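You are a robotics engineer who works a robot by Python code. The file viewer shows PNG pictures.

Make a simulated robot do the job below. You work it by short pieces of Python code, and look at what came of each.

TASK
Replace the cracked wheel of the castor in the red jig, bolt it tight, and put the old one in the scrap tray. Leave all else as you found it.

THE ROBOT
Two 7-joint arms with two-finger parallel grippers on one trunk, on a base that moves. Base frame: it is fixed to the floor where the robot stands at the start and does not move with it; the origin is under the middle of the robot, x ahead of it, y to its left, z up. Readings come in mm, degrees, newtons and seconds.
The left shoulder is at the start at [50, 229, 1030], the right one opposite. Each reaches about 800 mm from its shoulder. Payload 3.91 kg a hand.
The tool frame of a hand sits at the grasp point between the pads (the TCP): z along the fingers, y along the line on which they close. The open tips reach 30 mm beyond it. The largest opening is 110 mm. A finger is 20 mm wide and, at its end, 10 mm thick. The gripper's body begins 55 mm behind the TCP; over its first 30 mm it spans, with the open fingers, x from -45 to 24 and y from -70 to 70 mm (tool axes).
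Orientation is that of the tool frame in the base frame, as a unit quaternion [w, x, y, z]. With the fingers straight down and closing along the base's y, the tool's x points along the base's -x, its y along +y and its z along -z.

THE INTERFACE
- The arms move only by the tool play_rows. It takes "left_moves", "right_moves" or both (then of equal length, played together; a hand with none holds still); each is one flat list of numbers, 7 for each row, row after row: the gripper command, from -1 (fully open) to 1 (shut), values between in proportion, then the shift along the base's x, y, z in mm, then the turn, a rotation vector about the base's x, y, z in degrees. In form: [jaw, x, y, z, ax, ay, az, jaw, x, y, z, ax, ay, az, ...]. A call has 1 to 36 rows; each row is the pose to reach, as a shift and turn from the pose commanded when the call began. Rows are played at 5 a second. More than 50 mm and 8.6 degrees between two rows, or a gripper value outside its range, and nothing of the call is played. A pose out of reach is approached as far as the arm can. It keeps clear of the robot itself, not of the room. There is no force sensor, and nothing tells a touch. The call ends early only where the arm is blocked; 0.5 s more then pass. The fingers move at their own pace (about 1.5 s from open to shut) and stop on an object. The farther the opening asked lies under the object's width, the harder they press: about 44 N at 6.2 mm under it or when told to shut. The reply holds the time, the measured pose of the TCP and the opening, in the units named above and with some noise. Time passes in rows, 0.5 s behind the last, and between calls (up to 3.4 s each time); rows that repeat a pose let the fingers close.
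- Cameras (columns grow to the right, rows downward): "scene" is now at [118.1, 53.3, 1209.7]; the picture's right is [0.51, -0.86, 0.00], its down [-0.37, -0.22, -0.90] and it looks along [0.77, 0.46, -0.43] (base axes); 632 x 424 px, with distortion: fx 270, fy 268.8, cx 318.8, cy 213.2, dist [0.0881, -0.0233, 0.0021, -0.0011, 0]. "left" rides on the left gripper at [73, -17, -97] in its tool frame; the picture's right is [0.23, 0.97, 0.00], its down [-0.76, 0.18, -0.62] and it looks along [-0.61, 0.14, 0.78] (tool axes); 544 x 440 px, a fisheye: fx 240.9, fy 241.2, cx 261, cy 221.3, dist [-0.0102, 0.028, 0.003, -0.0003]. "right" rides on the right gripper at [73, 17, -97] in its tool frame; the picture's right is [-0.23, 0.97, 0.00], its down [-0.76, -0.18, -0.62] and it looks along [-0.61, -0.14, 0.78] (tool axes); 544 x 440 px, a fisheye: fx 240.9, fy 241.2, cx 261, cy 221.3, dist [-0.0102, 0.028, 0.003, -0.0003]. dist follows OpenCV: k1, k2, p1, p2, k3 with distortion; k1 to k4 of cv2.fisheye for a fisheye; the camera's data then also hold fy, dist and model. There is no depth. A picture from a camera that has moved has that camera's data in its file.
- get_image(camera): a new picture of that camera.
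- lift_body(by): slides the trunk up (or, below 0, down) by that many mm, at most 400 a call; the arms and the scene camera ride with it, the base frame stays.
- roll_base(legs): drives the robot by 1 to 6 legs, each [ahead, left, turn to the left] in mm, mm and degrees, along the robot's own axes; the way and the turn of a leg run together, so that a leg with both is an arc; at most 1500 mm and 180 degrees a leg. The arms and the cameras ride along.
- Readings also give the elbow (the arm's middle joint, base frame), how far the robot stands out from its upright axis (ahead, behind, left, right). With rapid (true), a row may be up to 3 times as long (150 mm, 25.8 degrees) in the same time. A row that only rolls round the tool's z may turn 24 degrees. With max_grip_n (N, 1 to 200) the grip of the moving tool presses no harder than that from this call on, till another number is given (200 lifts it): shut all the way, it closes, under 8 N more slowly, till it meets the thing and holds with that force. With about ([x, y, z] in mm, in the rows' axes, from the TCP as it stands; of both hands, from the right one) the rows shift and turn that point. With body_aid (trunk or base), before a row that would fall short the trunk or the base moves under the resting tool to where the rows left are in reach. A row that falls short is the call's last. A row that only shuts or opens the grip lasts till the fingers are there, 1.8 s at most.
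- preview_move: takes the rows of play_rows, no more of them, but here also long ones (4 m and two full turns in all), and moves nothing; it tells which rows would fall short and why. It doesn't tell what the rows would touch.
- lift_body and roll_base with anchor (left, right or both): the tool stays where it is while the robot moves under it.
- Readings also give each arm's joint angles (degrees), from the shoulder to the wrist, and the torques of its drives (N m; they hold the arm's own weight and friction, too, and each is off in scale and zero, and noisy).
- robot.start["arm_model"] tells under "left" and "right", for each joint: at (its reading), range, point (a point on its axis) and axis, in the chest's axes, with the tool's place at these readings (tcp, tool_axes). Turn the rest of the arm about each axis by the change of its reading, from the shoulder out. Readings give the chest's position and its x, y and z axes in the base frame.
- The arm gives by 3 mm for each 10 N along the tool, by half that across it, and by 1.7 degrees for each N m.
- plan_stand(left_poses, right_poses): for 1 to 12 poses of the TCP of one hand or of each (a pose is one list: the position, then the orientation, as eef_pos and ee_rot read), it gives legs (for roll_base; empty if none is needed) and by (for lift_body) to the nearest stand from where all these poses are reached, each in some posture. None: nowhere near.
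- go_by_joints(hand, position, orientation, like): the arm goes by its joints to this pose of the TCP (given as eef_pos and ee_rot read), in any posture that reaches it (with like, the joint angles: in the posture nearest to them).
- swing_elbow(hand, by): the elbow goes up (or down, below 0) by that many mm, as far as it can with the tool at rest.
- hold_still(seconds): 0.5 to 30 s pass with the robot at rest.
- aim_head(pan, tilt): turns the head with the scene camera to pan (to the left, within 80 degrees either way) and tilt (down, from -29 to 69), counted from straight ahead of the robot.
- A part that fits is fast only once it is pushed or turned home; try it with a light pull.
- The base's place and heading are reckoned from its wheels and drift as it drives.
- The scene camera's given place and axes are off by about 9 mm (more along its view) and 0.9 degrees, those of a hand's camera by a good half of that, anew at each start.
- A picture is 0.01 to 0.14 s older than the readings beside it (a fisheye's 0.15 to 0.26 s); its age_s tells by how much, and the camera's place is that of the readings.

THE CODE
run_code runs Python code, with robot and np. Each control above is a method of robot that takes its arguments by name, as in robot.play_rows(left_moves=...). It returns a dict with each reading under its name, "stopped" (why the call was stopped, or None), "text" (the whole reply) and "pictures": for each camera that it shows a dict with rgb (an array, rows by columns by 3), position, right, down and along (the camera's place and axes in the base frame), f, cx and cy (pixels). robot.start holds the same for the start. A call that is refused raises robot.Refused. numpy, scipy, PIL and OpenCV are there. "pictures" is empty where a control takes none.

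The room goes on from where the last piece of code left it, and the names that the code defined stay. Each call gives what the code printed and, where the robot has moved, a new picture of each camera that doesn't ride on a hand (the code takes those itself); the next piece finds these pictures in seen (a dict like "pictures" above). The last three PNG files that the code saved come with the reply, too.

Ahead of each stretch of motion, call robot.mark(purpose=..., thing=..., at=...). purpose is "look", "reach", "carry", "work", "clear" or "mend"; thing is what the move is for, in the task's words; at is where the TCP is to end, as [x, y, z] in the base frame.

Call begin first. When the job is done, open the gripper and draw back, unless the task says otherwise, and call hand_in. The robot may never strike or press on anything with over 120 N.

Request:
begin()

```text
The code runs in /workdir/runs/start0.
time: 0.0
left_eef_pos: [321.2, 348.9, 1154.8]
left_ee_rot: [0.0, 0.0, 1.0, 0.0]
left_width: 110.0
left_joint angles: [-1.0, 127.7, 33.9, 97.7, -45.2, 109.9, -151.8]
left_joint torques: [5.4, 7.19, 4.57, -3.44, -0.09, 0.0, 0.04]
left_elbow: [70.0, 467.7, 1227.1]
right_eef_pos: [412.8, 59.5, 1137.0]
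right_ee_rot: [0.001, 0.0, 1.0, 0.0]
right_width: 110.0
right_joint angles: [121.1, -3.5, -75.3, 59.1, 112.6, -115.2, 71.8]
right_joint torques: [9.79, 4.18, 4.07, -1.15, 0.08, -0.03, 0.03]
right_elbow: [310.5, -190.0, 1191.7]
trunk travel left (down, up): [-250.0, 253.0]
robot x, y, heading: [0.2, -1.3, -0.2]
stands out: [457.0, 295.0, 541.0, 295.0]
chest position: [-0.2, -0.5, 1030.7]
chest axes: [[1.0, 0.0, 0.0], [0.0, 1.0, 0.0], [0.0, 0.0, 1.0]]
head pan, tilt: [31.0, 25.4]
at 0 s; pictures: scene
```

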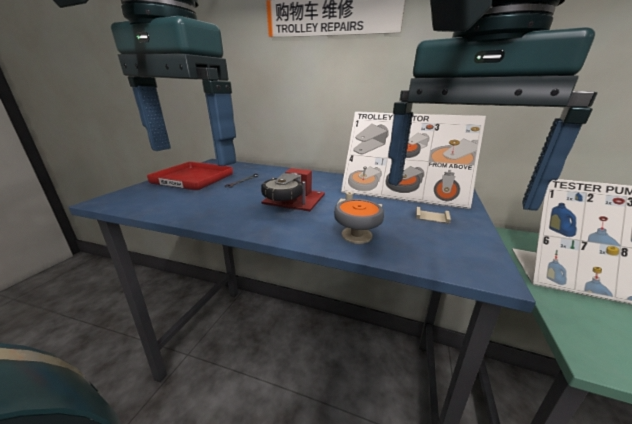

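```python
from PIL import Image
import cv2, json
def save(p,name,scale=1,crop=None):
    im=Image.fromarray(np.asarray(p['rgb']).astype(np.uint8))
    if crop: im=im.crop(crop)
    if scale!=1: im=im.resize((int(im.width*scale),int(im.height*scale)),Image.LANCZOS)
    im.save(name)
print(robot.start.keys())
print(robot.start['arm_model'])
P={}
for c in ['scene','left','right']:
    r=robot.get_image(camera=c)
    P[c]=r['pictures'][c]
    print({k:v for k,v in P[c].items() if k!='rgb'})
save(P['scene'],'s.png',4,(130,90,500,270))
save(P['left'],'l.png',2);save(P['right'],'r.png',2)
```

```text
dict_keys(['stopped', 'text', 'time', 'left_eef_pos', 'left_ee_rot', 'left_width', 'left_joint angles', 'left_joint torques', 'left_elbow', 'right_eef_pos', 'right_ee_rot', 'right_width', 'right_joint angles', 'right_joint torques', 'right_elbow', 'trunk travel left (down, up)', 'robot x, y, heading', 'stands out', 'chest position', 'chest axes', 'head pan, tilt', 'pictures', 'arm_model'])
{'left': {'at': [-1.04, 127.66, 33.93, 97.74, -45.18, 109.9, -151.78], 'range': [[-66.0, 170.0], [-23.0, 147.0], [-147.0, 147.0], [2.0, 144.0], [-164.0, 164.0], [-115.0, 115.0], [-172.0, 172.0]], 'point': [[50.0, 164.6, 0.0], [50.0, 229.0, 0.0], [51.0, 302.6, 56.8], [70.2, 467.6, 197.9], [152.2, 439.7, 243.8], [321.2, 349.0, 313.3], [321.2, 349.0, 258.3]], 'axis': [[0.0, -1.0, 0.0], [0.9998, 0.0, -0.0182], [-0.0111, -0.7917, -0.6108], [0.5462, 0.5069, -0.6669], [-0.8285, 0.4446, -0.3406], [0.4728, 0.8812, 0.0], [-0.0001, 0.0, 1.0]], 'slides': [False, False, False, False, False, False, False], 'tcp': [321.2, 349.0, 123.3], 'tool_axes': [[-1.0, 0.0, -0.0001], [0.0, 1.0, 0.0], [0.0001, 0.0, -1.0]]}, 'right': {'at': [121.15, -3.52, -75.29, 59.1, 112.55, -115.17, 71.83], 'range': [[-66.0, 170.0], [-23.0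, 147.0], [-147.0, 147.0], [2.0, 144.0], [-164.0, 164.0], [-115.0, 115.0], [-172.0, 172.0]], 'point': [[50.0, -164.6, 0.0], [50.0, -229.0, 0.0], [129.4, -223.3, 48.0], [311.2, -190.6, 163.8], [354.8, -117.0, 211.5], [412.4, 58.5, 298.3], [412.4, 58.5, 243.3]], 'axis': [[0.0, -1.0, 0.0], [0.5172, 0.0, -0.8559], [0.8542, 0.0614, 0.5162], [-0.4869, -0.2535, 0.8359], [0.2823, 0.8599, 0.4252], [0.9501, -0.3119, 0.0], [0.0, 0.0, -1.0]], 'slides': [False, False, False, False, False, False, False], 'tcp': [412.4, 58.5, 108.3], 'tool_axes': [[-1.0, 0.0, 0.0], [0.0, 1.0, 0.0], [0.0, 0.0, -1.0]]}}
{'position': array([ 118.1,   53.3, 1209.7]), 'right': array([ 0.5148, -0.8573,  0.    ]), 'down': array([-0.368 , -0.221 , -0.9032]), 'along': array([ 0.7743,  0.4649, -0.4292]), 'f': 270.0, 'cx': 318.8, 'cy': 213.2, 'fy': 268.8, 'dist': array([ 0.0881, -0.0233,  0.0021, -0.0011,  0.    ]), 'model': 'radial', 'age_s': 0.042}
{'position': array([ 247.5,  333. , 1250.7]), 'right': array([-2.291e-01,  9.735e-01, -4.000e-04]), 'down': array([0.7609, 0.1793, 0.6236]), 'along': array([ 0.6071,  0.1425, -0.7818]), 'f': 240.9, 'cx': 261.0, 'cy': 221.3, 'fy': 241.2, 'dist': array([-0.0102,  0.028 ,  0.003 , -0.0003]), 'model': 'fisheye', 'age_s': 0.205}
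{'position': array([ 339.2,   75.1, 1234.7]), 'right': array([ 2.276e-01,  9.738e-01, -8.000e-04]), 'down': array([ 0.7616, -0.1775,  0.6232]), 'along': array([ 0.6067, -0.1424, -0.7821]), 'f': 240.9, 'cx': 261.0, 'cy': 221.3, 'fy': 241.2, 'dist': array([-0.0102,  0.028 ,  0.003 , -0.0003]), 'model': 'fisheye', 'age_s': 0.237}
at 0 s; pictures: s.png, l.png, r.png
```

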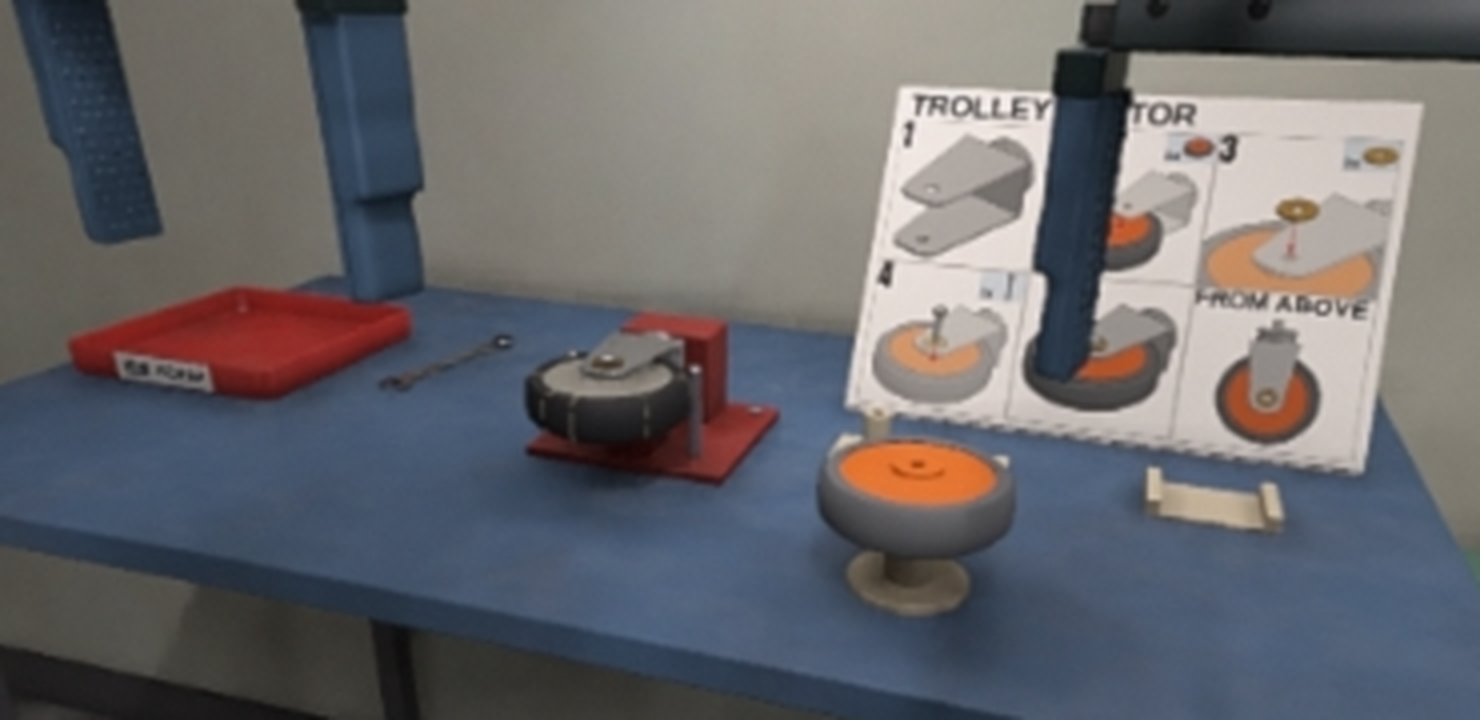

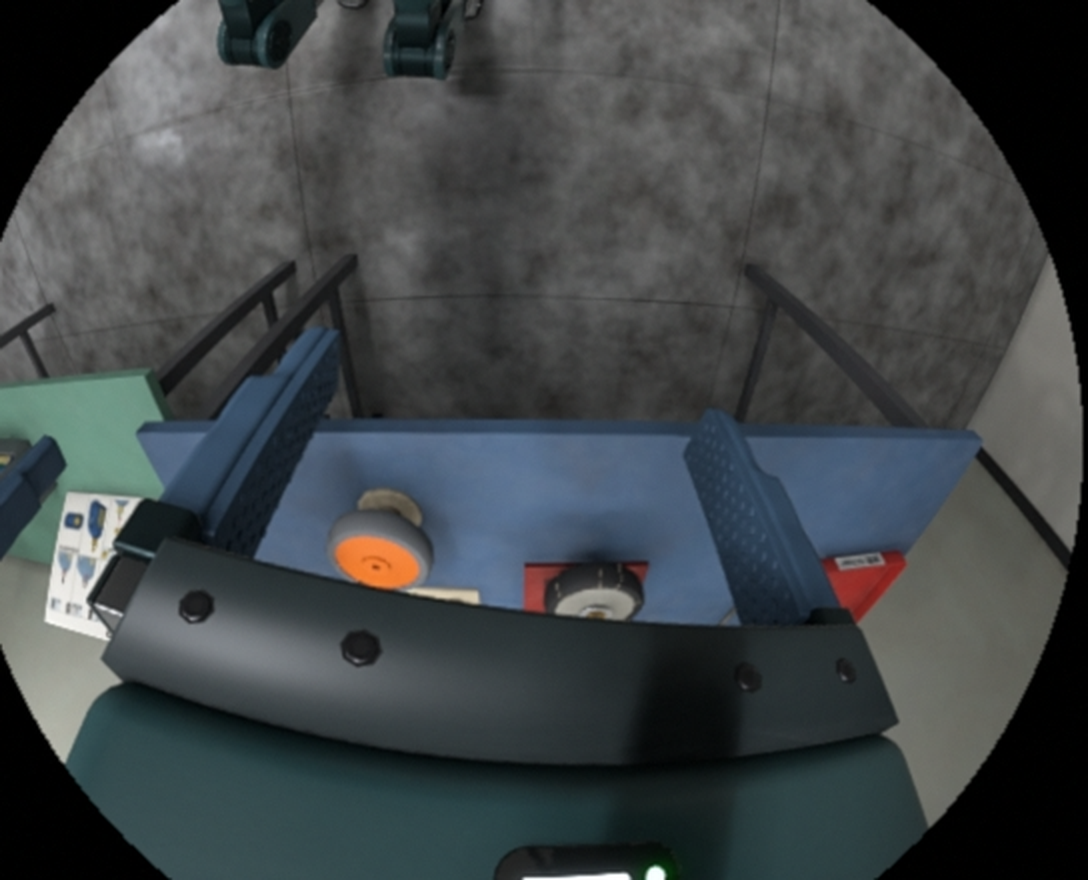

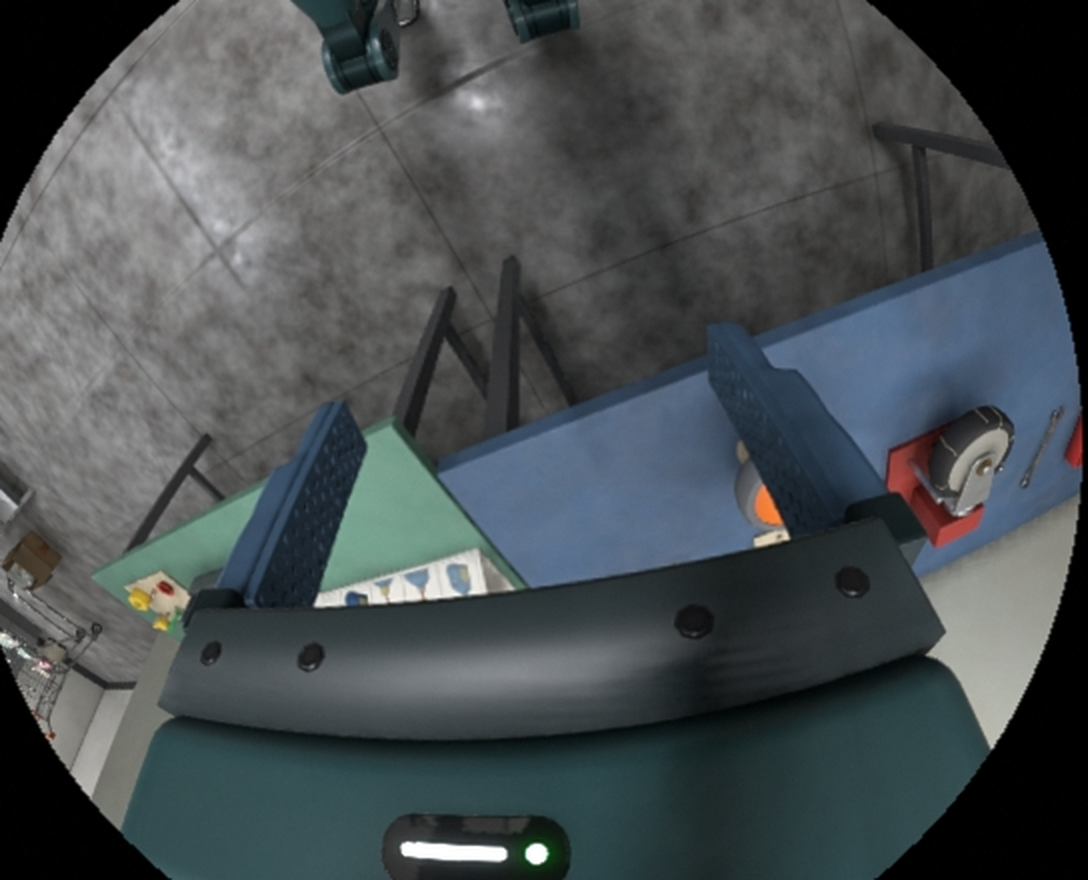

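```python
from scipy.spatial.transform import Rotation as Rot
from scipy.optimize import least_squares
def K(p): return np.array([[p['f'],0,p['cx']],[0,p.get('fy',p['f']),p['cy']],[0,0,1.]])
def Rc(p):
    R=np.array([p['right'],p['down'],p['along']],float)
    u,s,vt=np.linalg.svd(R); return u@vt
def ray(p,uv):
    pts=np.array(uv,float).reshape(-1,1,2)
    if p['model']=='fisheye':
        x=(pts[:,0,0]-p['cx'])/p['f']; y=(pts[:,0,1]-p['cy'])/p['fy']
        td=np.hypot(x,y); th=td.copy(); k=p['dist']
        for i in range(20):
            f=th*(1+k[0]*th**2+k[1]*th**4+k[2]*th**6+k[3]*th**8)-td
            df=1+3*k[0]*th**2+5*k[1]*th**4+7*k[2]*th**6+9*k[3]*th**8
            th=th-f/df
        s=np.sin(th)/np.maximum(td,1e-9)
        d=np.c_[x*s,y*s,np.cos(th)]
    else:
        n=cv2.undistortPointsIter(pts,K(p),np.array(p['dist'],float),None,None,(3,100,1e-9)).reshape(-1,2)
        d=np.c_[n,np.ones(len(n))]
    d=d@Rc(p); d/=np.linalg.norm(d,axis=1)[:,None]
    return d[0] if np.ndim(uv)==1 else d
def proj(p,X):
    X2=np.atleast_2d(np.array(X,float))
    c=(X2-p['position'])@Rc(p).T
    if p['model']=='fisheye':
        r=np.hypot(c[:,0],c[:,1]); th=np.arctan2(r,c[:,2]); k=p['dist']
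        td=th*(1+k[0]*th**2+k[1]*th**4+k[2]*th**6+k[3]*th**8)
        uv=np.c_[p['f']*td*c[:,0]/np.maximum(r,1e-9)+p['cx'],p['fy']*td*c[:,1]/np.maximum(r,1e-9)+p['cy']]
    else:
        uv=cv2.projectPoints(c,np.zeros(3),np.zeros(3),K(p),np.array(p['dist'],float))[0].reshape(-1,2)
    return uv[0] if np.ndim(X)==1 else uv
def onz(p,uv,z):
    d=ray(p,uv); t=(z-p['position'][2])/d[...,2]
    return p['position']+(d.T*t).T
def tri(obs):
    A=np.zeros((3,3));b=np.zeros(3)
    for p,uv in obs:
        d=ray(p,uv);M=np.eye(3)-np.outer(d,d);A+=M;b+=M@p['position']
    X=np.linalg.solve(A,b)
    return X,[np.round(proj(p,X)-uv,1) for p,uv in obs]
np.set_printoptions(precision=1,suppress=True)
def sc(u,v): return [130+u/4-.5,90+v/4-.5]
def h2(u,v): return [u/2-.5,v/2-.5]
print('newwheel',tri([(P['scene'],sc(918,464)),(P['left'],h2(376,566))]))
print('bolt',tri([(P['scene'],sc(606,358)),(P['left'],h2(596,615)),(P['right'],h2(986,466))]))
print('table FR corner',tri([(P['scene'],[535,301]),(P['left'],h2(137,434)),(P['right'],h2(440,472))]))
print('table FL corner',tri([(P['scene'],[69,208]),(P['left'],h2(981,440))]))
print('jig FR',tri([(P['scene'],sc(722,478)),(P['left'],h2(525,565)),(P['right'],h2(888,450))]))
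print('jig FL',tri([(P['scene'],sc(527,448)),(P['left'],h2(648,563))]))
print('span open',tri([(P['scene'],sc(393,384)),(P['right'],h2(1058,413))]))
print('span ring',tri([(P['scene'],sc(502,342)),(P['right'],h2(1026,482))]))
save(P['scene'],'s.png',8,(335,105,490,230))
save(P['scene'],'l.png',10,(215,160,335,220))
save(P['right'],'r.png',8,(430,180,544,290))
```

```text
newwheel (array([674.5, 274.1, 951.6]), [array([ 0.6, -0.8]), array([ 0.5, -0.9])])
bolt (array([702.1, 526.8, 960.6]), [array([1.2, 1.5]), array([-0. ,  0.5]), array([2. , 0.2])])
table FR corner (array([642.9, -80.6, 862.8]), [array([ 4.9, -1.7]), array([ 0.7, -1.1]), array([ 2.1, -1.2])])
table FL corner (array([ 379.3, 1011.4,  886.1]), [array([0.7, 0. ]), array([ 0.4, -0.2])])
jig FR (array([738.9, 450.9, 868.6]), [array([1.7, 1.5]), array([-0.1, -0.4]), array([2.8, 0.7])])
jig FL (array([685.6, 600.4, 884.6]), [array([-0.,  0.]), array([-0. ,  0.1])])
span open (array([747.3, 808.3, 873.9]), [array([1.2, 1.5]), array([2. , 0.5])])
span ring (array([892. , 814.4, 875.1]), [array([0.8, 1.1]), array([1.4, 0.5])])
at 0 s; pictures: s.png, l.png, r.png
```

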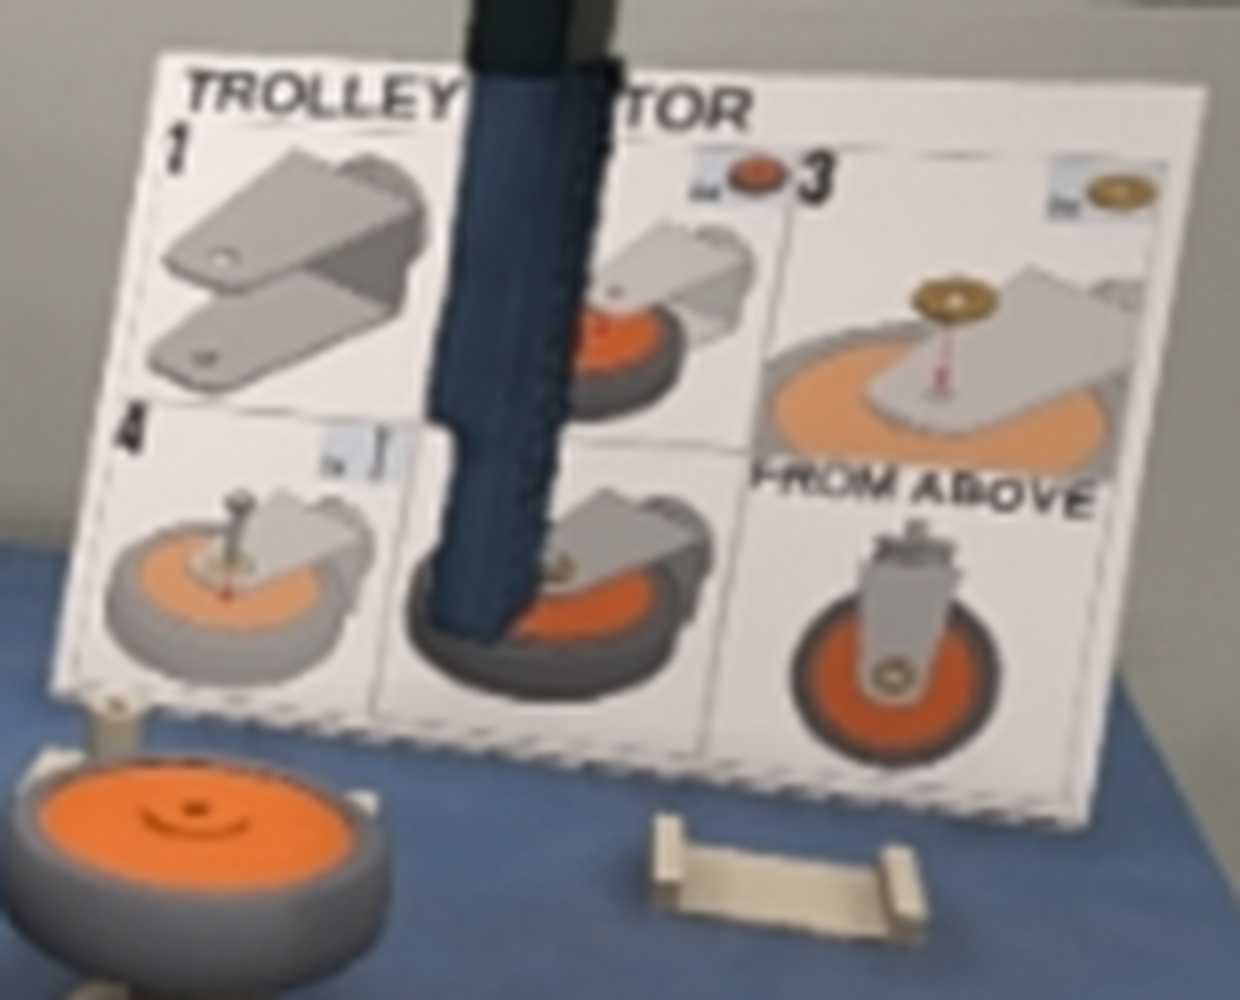

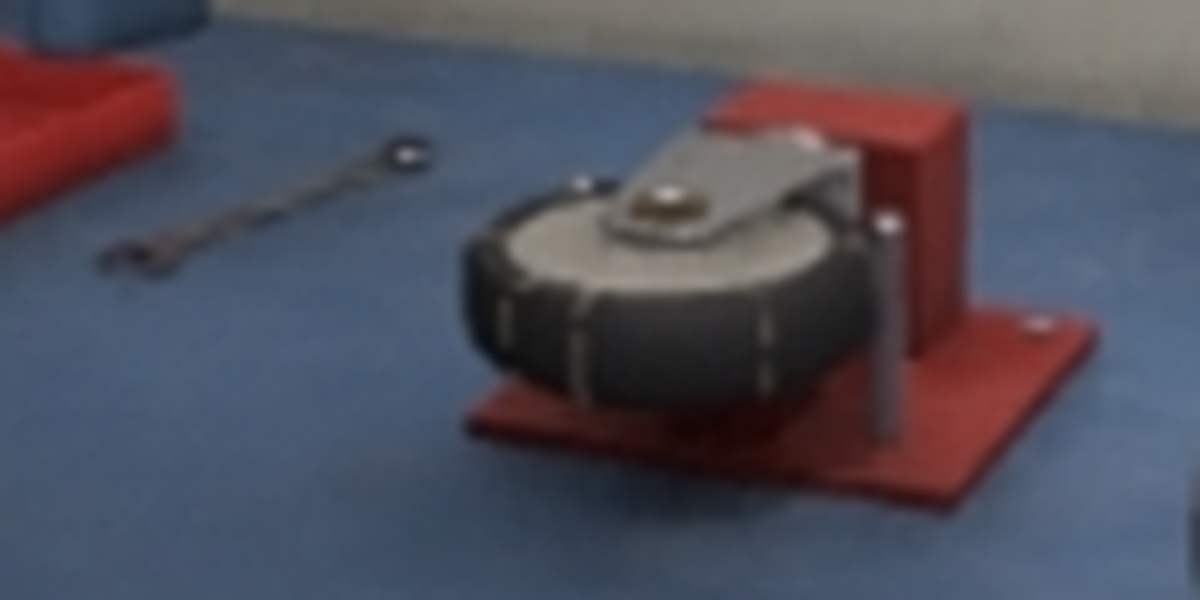

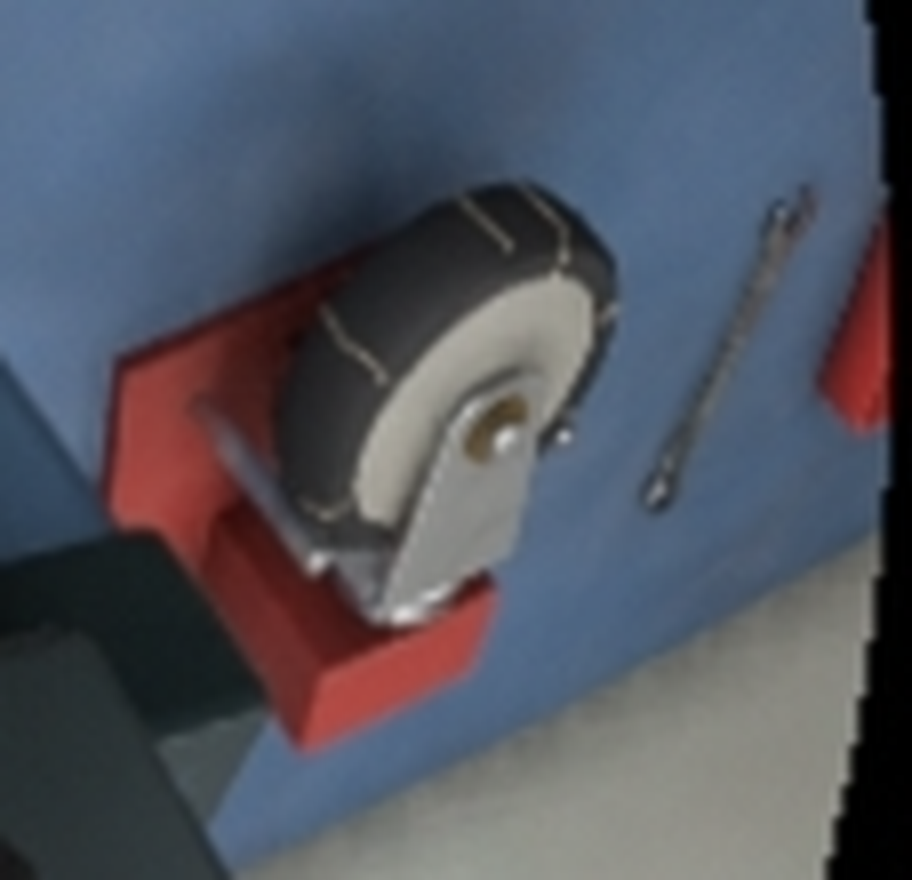

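```python
HD=np.radians(13.5)
def toT(X):
    X=np.array(X,float);c,s=np.cos(HD),np.sin(HD)
    return np.stack([c*X[...,0]+s*X[...,1],-s*X[...,0]+c*X[...,1],X[...,2]],-1)
def frT(X):
    X=np.array(X,float);c,s=np.cos(HD),np.sin(HD)
    return np.stack([c*X[...,0]-s*X[...,1],s*X[...,0]+c*X[...,1],X[...,2]],-1)
for nm,uv in [('trayFL',sc(72,368)),('trayFR',sc(278,398)),('trayBR',sc(410,334)),('spanO',sc(393,384)),('spanR',sc(502,342)),('ped',sc(908,585)),('cradle',sc(1215,510)),('cardL',sc(848,408)),('cardR',sc(1365,472)),('FR',[535,301]),('FL',[69,208]),('BL',sc(325,276))]:
    print(nm,toT(onz(P['scene'],uv,872)))
for nm,uv in [('w1',h2(255,50)),('w2',h2(420,60))]:
    print(nm,onz(P['left'],uv,50),onz(P['left'],uv,300))
for nm,uv in [('legR',h2(352,258)),('legL',h2(750,268))]:
    print(nm,toT(onz(P['left'],uv,0)))
def quat(R):
    q=Rot.from_matrix(R).as_quat(); return [q[3],q[0],q[1],q[2]]
def qR(q): return Rot.from_quat([q[1],q[2],q[3],q[0]]).as_matrix()
def Rz(d): return Rot.from_euler('z',d,degrees=True).as_matrix()
def Ry(d): return Rot.from_euler('y',d,degrees=True).as_matrix()
def Rx(d): return Rot.from_euler('x',d,degrees=True).as_matrix()
DOWN=np.diag([-1.,1,-1])
RT=Rz(np.degrees(HD))
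def pose(pT,R): return list(frT(pT))+quat(RT@R)
print(robot.plan_stand(left_poses=[pose([985,595,885],DOWN),pose([806,400,970],Rz(-90)@DOWN),pose([760,347,935],Ry(-90)@Rz(90)@DOWN)],right_poses=[pose([806,347,970],DOWN),pose([670,108,935],Ry(-90)@Rz(90)@DOWN)]))
```

```text
trayFL [878.9 929.8 872. ]
trayFR [869.5 700.5 872. ]
trayBR [1072.4  703.1  872. ]
spanO [932.2 628.3 872. ]
spanR [1077.8  599.2  872. ]
ped [708.7 109.7 872. ]
cradle [878.1 -74.7 872. ]
cardL [998.9 215.3 872. ]
cardR [ 980.3 -182.3  872. ]
FR [ 586.3 -212.6  872. ]
FL [625.3 934.8 872. ]
BL [1251.  940.  872.]
w1 [ 151.4 -351.8   50. ] [ 171.4 -209.2  300. ]
w2 [151.5  69.9  50. ] [171.5 124.7 300. ]
legR [ 665.  -204.2    0. ]
legL [681.8 908.3   0. ]
{'stopped': None, 'text': 'legs: None\nby: None', 'legs': None, 'by': None, 'pictures': {}}
at 0 s; pictures: scene
```

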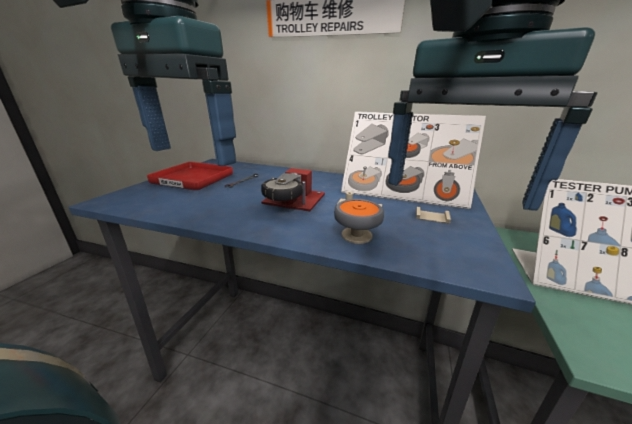

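```python
C=np.array([674.5,274.1,933])
def dline(p,uv,C):
    d=ray(p,uv); v=C-p['position']; return np.linalg.norm(v-d*(v@d))
print('scene',dline(P['scene'],sc(818,495),C),dline(P['scene'],sc(1016,500),C))
print('left',dline(P['left'],h2(328,545),C),dline(P['left'],h2(433,555),C))
AM=robot.start['arm_model']
def fk(hand,q,full=False):
    m=AM[hand]; R=np.eye(3); t=np.zeros(3); pts=[];axs=[]
    for i in range(7):
        a=np.array(m['axis'][i],float);a/=np.linalg.norm(a);p=np.array(m['point'][i],float)
        pts.append(R@p+t);axs.append(R@a)
        Ri=Rot.from_rotvec(a*np.radians(q[i]-m['at'][i])).as_matrix()
        t=t+R@(p-Ri@p); R=R@Ri
    X=R@np.array(m['tcp'])+t; RR=R@np.array(m['tool_axes'],float).T
    return (X,RR,np.array(pts),np.array(axs)) if full else (X,RR)
def ik(hand,X,R,q0,w=0.02):
    rg=np.array(AM[hand]['range'],float); q0=np.clip(np.array(q0,float),rg[:,0]+1.1,rg[:,1]-1.1)
    def f(q):
        x,r=fk(hand,q); return np.r_[x-X,Rot.from_matrix(r@R.T).as_rotvec()*200,w*(q-q0)]
    s=least_squares(f,q0,bounds=(rg[:,0]+1,rg[:,1]-1),max_nfev=60)
    return s.x,np.linalg.norm(s.fun[:6])
print(fk('left',robot.start['left_joint angles']))
save(P['left'],'l.png',6,(130,220,340,330))
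save(P['left'],'r.png',5,(90,0,270,70))
```

```text
scene 60.43116022760028 57.31103778103459
left 57.91705779111926 58.01134317256543
(array([321.2, 349.1, 123.6]), array([[-1., -0.,  0.],
       [-0.,  1.,  0.],
       [-0.,  0., -1.]]))
at 0 s; pictures: l.png, r.png
```

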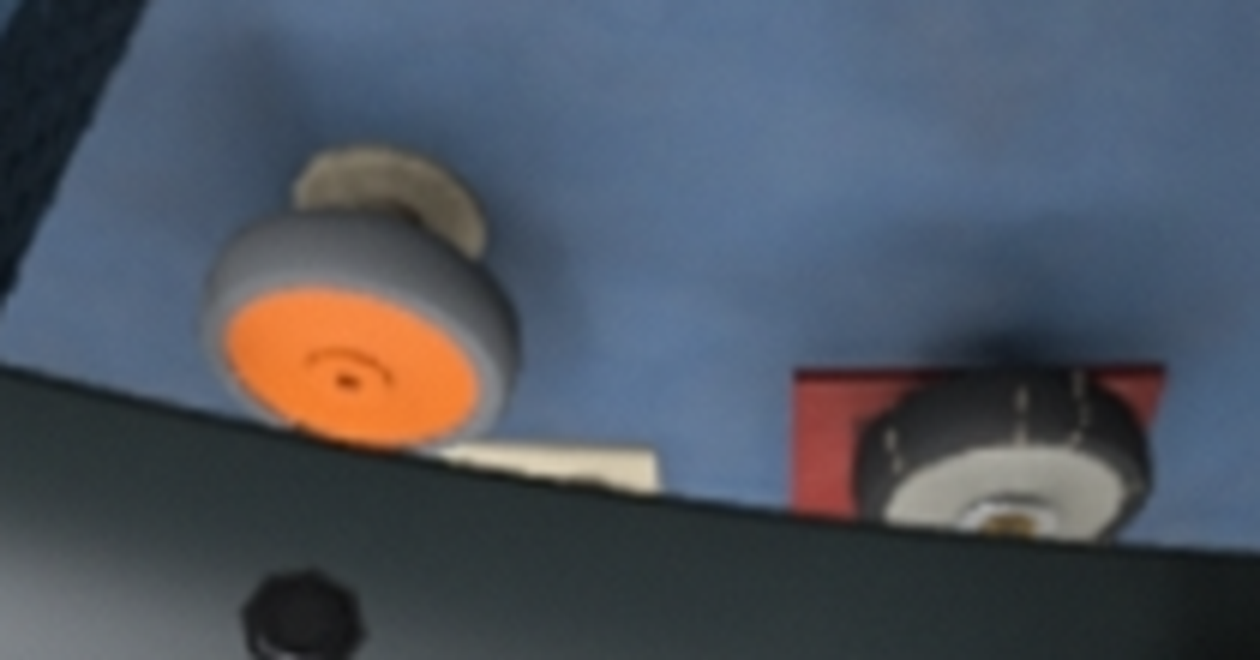

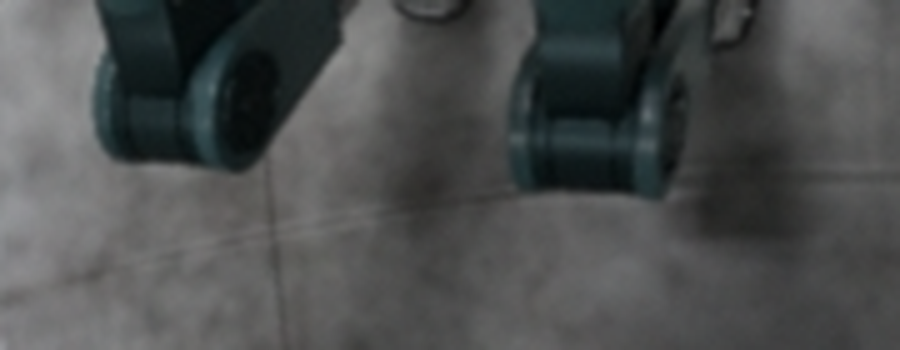

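```python
print('knees',tri([(P['left'],h2(255,45)),(P['right'],h2(360,62))]),tri([(P['left'],h2(420,55)),(P['right'],h2(545,15))]))
tgt=frT([345,415,0]); v=Rz(-6.5)@tgt
print(tgt,v)
robot.mark(purpose='reach',thing='castor in the red jig',at=list(frT([760,470,1137])))
r=robot.roll_base(legs=[[float(v[0]),float(v[1]),13.0]])
print(r['text'])
r=robot.aim_head(pan=0,tilt=36)
print(r['text'])
def snap(cs=('scene','left','right'),n=1):
    out={}
    for c in cs:
        ims=[]
        for i in range(n):
            r=robot.get_image(camera=c); p=r['pictures'][c]; ims.append(p)
        p=dict(ims[-1]); p['rgb']=np.mean([np.asarray(q['rgb'],float) for q in ims],0).round().astype(np.uint8)
        for k in ['position','right','down','along']: p[k]=np.mean([q[k] for q in ims],0)
        out[c]=p
    return out
P1=snap(n=4)
save(P1['scene'],'s.png',2.5);save(P1['left'],'l.png',2);save(P1['right'],'r.png',2)
```

```text
knees (array([ 169.1, -151.5,  404.7]), [array([-0.2, -0.5]), array([0.4, 0.4])]) (array([173.7, 146.3, 401.9]), [array([0.1, 0.8]), array([-0.4, -0.7])])
[238.6 484.1   0. ] [291.9 454.    0. ]
time: 4.5
left_eef_pos: [467.5, 887.2, 1154.0]
left_ee_rot: [0.0, -0.109, 0.994, 0.001]
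left_width: 110.0
left_joint angles: [-1.0, 127.7, 33.9, 97.7, -45.2, 109.9, -151.8]
left_joint torques: [5.59, 7.6, 4.12, -3.28, -0.12, -0.02, 0.05]
left_elbow: [194.7, 944.9, 1228.5]
right_eef_pos: [619.6, 622.7, 1138.1]
right_ee_rot: [0.0, -0.109, 0.994, 0.0]
right_width: 110.0
right_joint angles: [121.2, -3.5, -75.3, 59.1, 112.6, -115.2, 71.8]
right_joint torques: [9.81, 4.16, 3.84, -1.33, 0.05, 0.04, 0.04]
right_elbow: [577.5, 357.8, 1192.8]
trunk travel left (down, up): [-250.0, 253.0]
robot x, y, heading: [228.3, 474.2, 12.6]
stands out: [457.0, 295.0, 541.0, 295.0]
chest position: [231.2, 477.0, 1029.4]
chest axes: [[0.9761, 0.2173, 0.0002], [-0.2173, 0.9761, 0.0003], [-0.0001, -0.0003, 1.0]]
head pan, tilt: [31.0, 25.4]
time: 5.9
left_eef_pos: [468.3, 887.4, 1153.3]
left_ee_rot: [0.0, -0.109, 0.994, 0.001]
left_width: 110.0
left_joint angles: [-1.0, 127.7, 33.9, 97.7, -45.2, 109.9, -151.8]
left_joint torques: [5.22, 7.24, 4.23, -3.34, -0.08, 0.0, 0.04]
left_elbow: [197.9, 949.2, 1226.3]
right_eef_pos: [619.7, 623.2, 1138.0]
right_ee_rot: [0.0, -0.109, 0.994, 0.0]
right_width: 110.0
right_joint angles: [121.1, -3.5, -75.3, 59.1, 112.6, -115.2, 71.8]
right_joint torques: [9.86, 3.97, 3.97, -1.25, 0.05, 0.0, 0.0]
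right_elbow: [577.5, 357.8, 1192.8]
trunk travel left (down, up): [-250.0, 253.0]
robot x, y, heading: [228.4, 474.4, 12.6]
stands out: [457.0, 295.0, 541.0, 295.0]
chest position: [231.4, 477.5, 1029.4]
chest axes: [[0.9761, 0.2173, 0.0], [-0.2173, 0.9761, 0.0], [0.0, 0.0, 1.0]]
head pan, tilt: [0.0, 36.0]
at 6 s; pictures: scene, s.png, l.png, r.png
```

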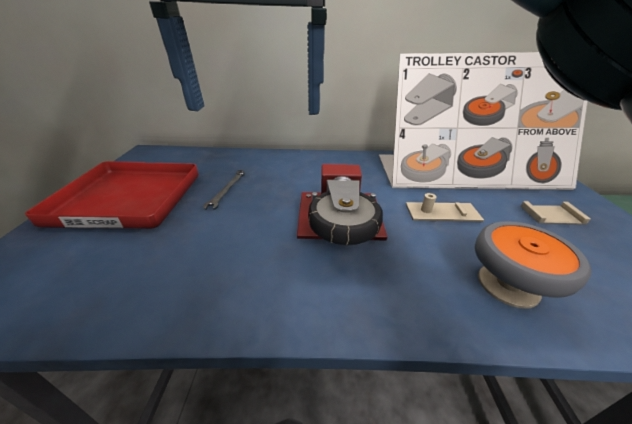

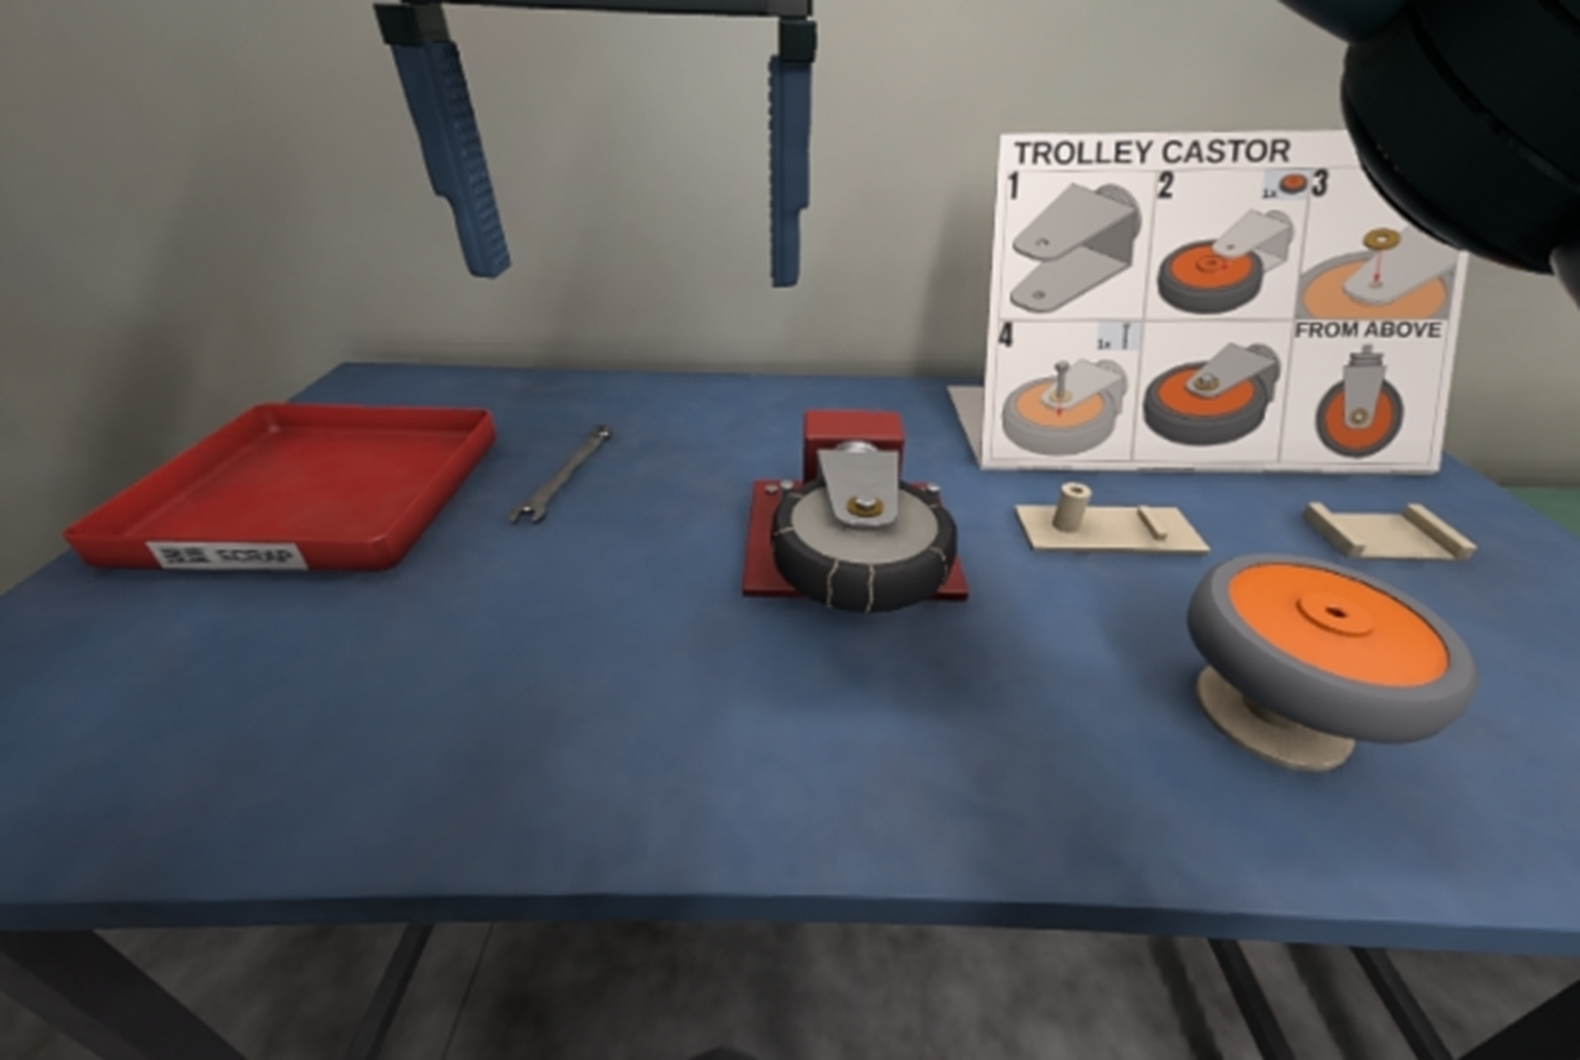

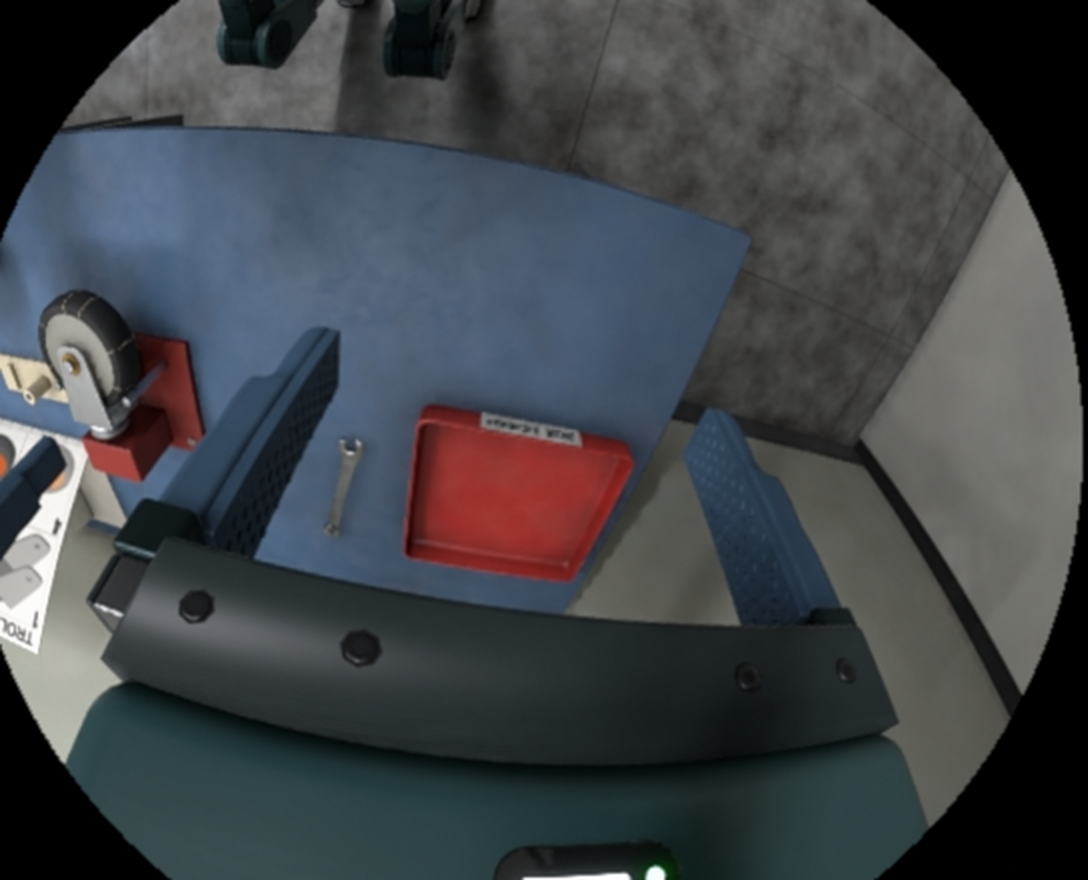

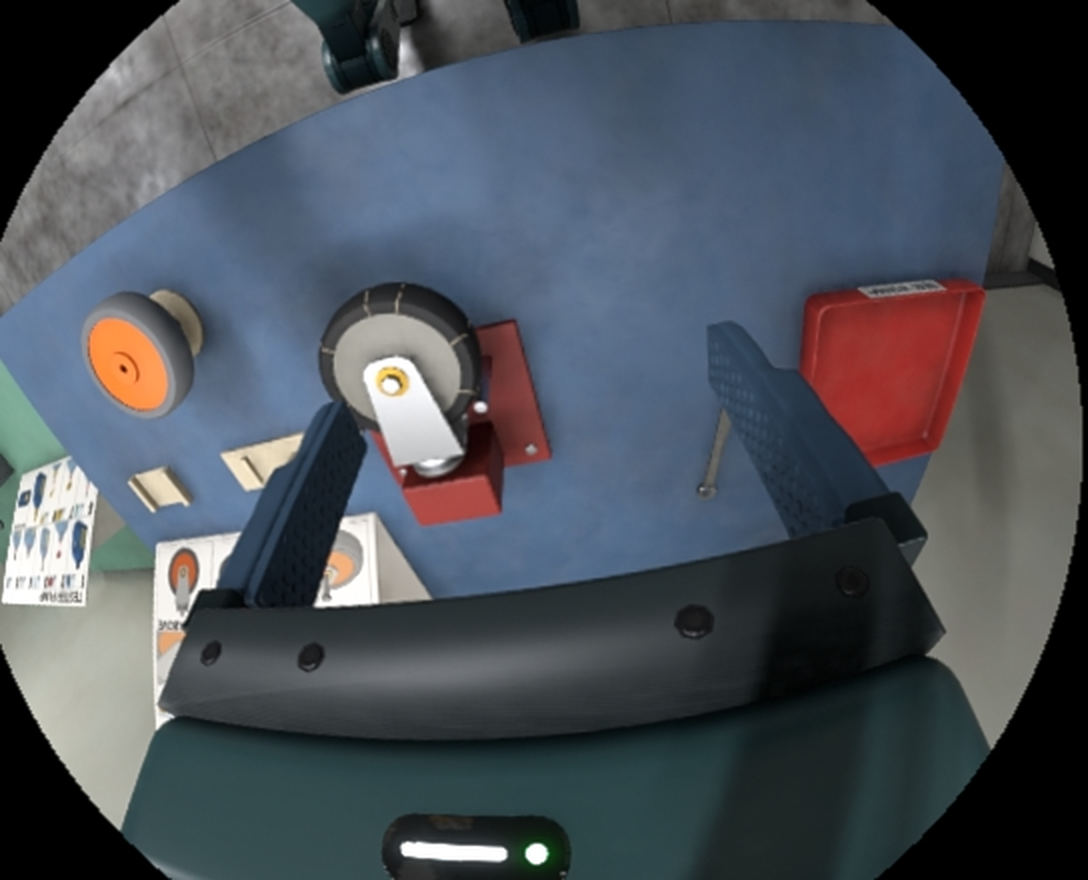

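```python
from PIL import ImageDraw
def zoom(p,box,s,name=None,pts=None,lines=None,step=10,gain=1.0):
    a=np.clip(np.asarray(p['rgb'],float)*gain,0,255).astype(np.uint8)
    im=Image.fromarray(a).crop(box); im=im.resize((im.width*s,im.height*s),Image.BICUBIC)
    d=ImageDraw.Draw(im)
    m=lambda uv:((uv[0]-box[0]+.5)*s,(uv[1]-box[1]+.5)*s)
    for u in range(-(-box[0]//step)*step,box[2],step):
        x=m((u,0))[0]; d.line([(x,0),(x,6)],fill='yellow'); d.text((x+2,6),str(u),fill='yellow')
    for v in range(-(-box[1]//step)*step,box[3],step):
        y=m((0,v))[1]; d.line([(0,y),(6,y)],fill='yellow'); d.text((8,y-4),str(v),fill='yellow')
    if pts is not None:
        for uv in pts:
            x,y=m(uv); d.line([(x-4,y),(x+4,y)],fill='lime'); d.line([(x,y-4),(x,y+4)],fill='lime')
    if lines is not None:
        for L in lines: d.line([m(uv) for uv in L],fill='lime')
    if name: im.save(name)
    return im
def un(box,s): return lambda x,y:[box[0]+x/s-.5,box[1]+y/s-.5]
zoom(P1['scene'],(285,150,405,255),10,'s.png')
zoom(P1['right'],(150,130,285,270),8,'r.png')
zoom(P1['left'],(0,135,120,250),9,'l.png')
```

```text
at 6 s; pictures: s.png, r.png, l.png
```

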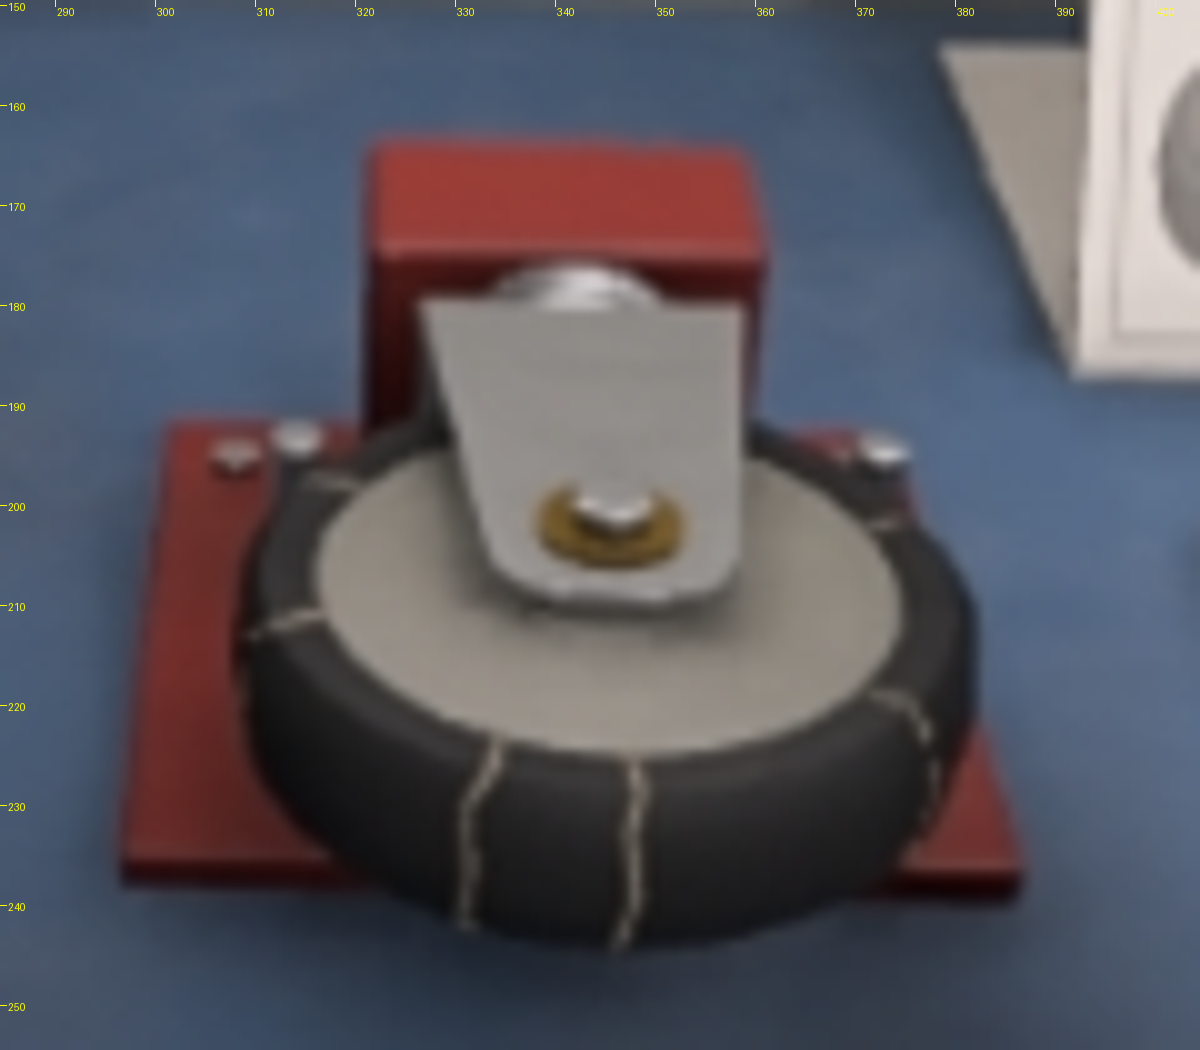

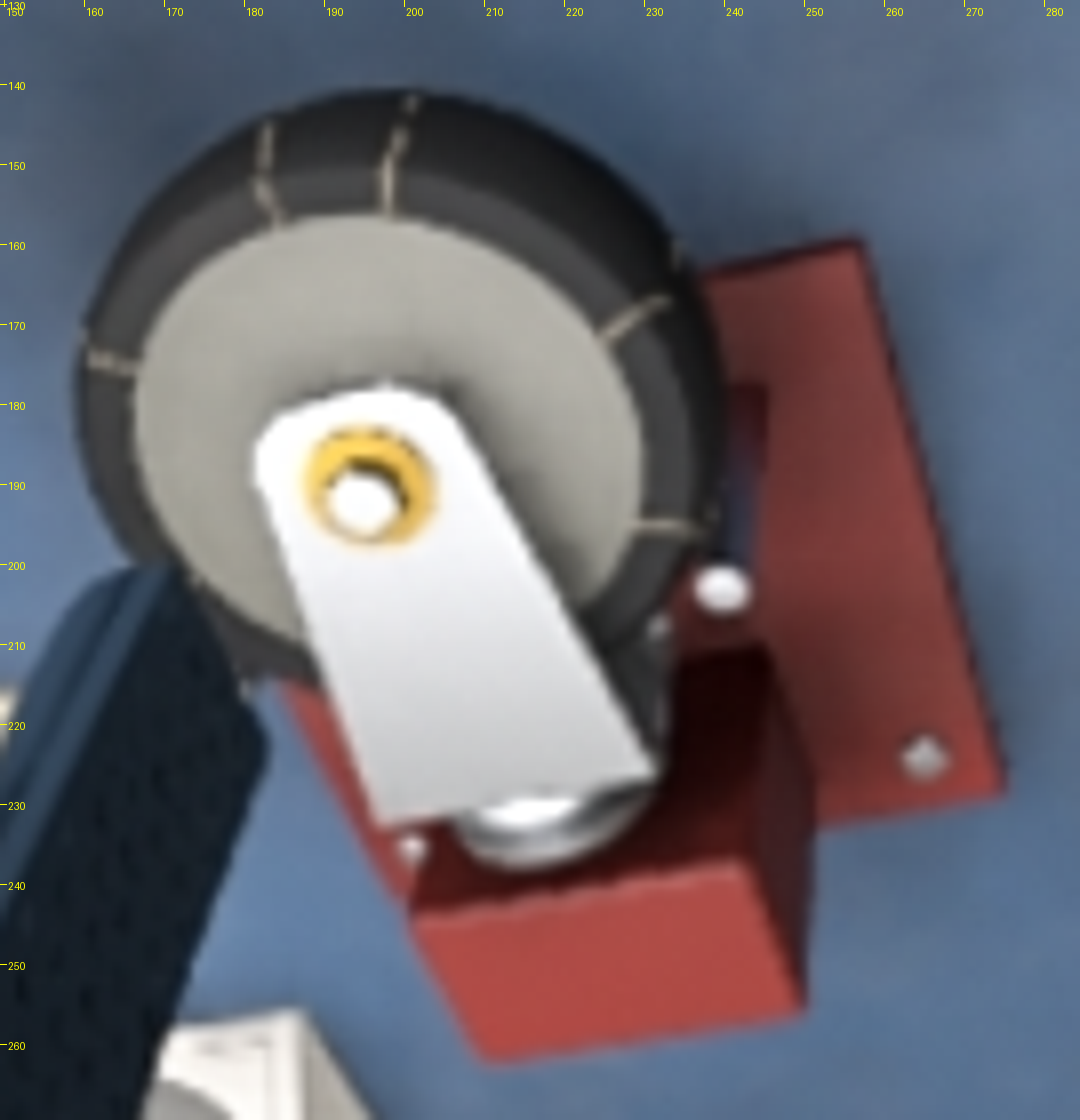

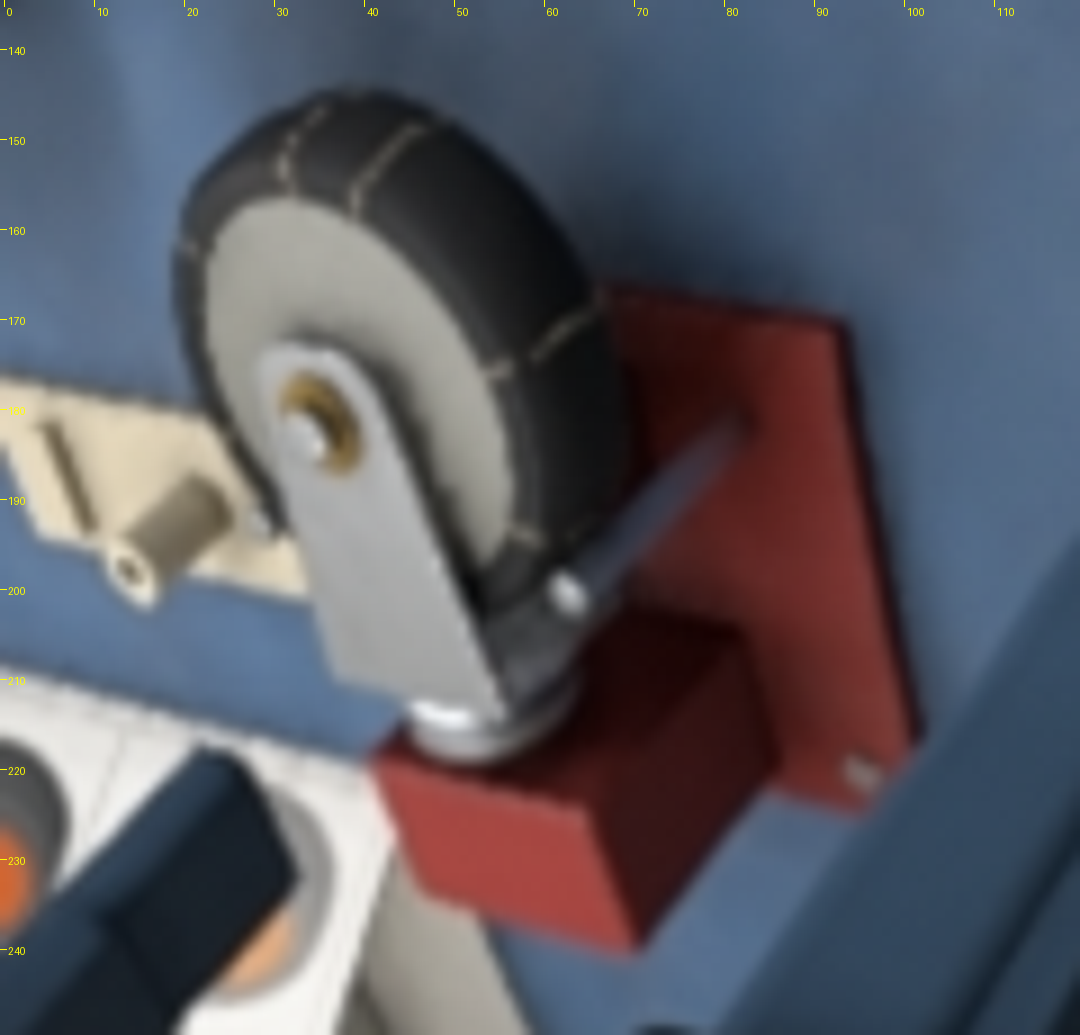

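```python
def sheet(ims,name,vert=False):
    if vert:
        W=max(i.width for i in ims);H=sum(i.height for i in ims)
    else:
        W=sum(i.width for i in ims);H=max(i.height for i in ims)
    o=Image.new('RGB',(W,H));x=0
    for i in ims:
        o.paste(i,(0,x) if vert else (x,0)); x+=i.height if vert else i.width
    o.save(name)
sheet([zoom(P1['scene'],(195,160,255,220),10),zoom(P1['left'],(150,210,190,275),10),zoom(P1['right'],(340,195,380,255),10)],'s.png')
zoom(P1['scene'],(400,180,600,315),7,'l.png')
zoom(P1['right'],(30,135,160,265),8,'r.png')
```

```text
at 6 s; pictures: s.png, l.png, r.png
```

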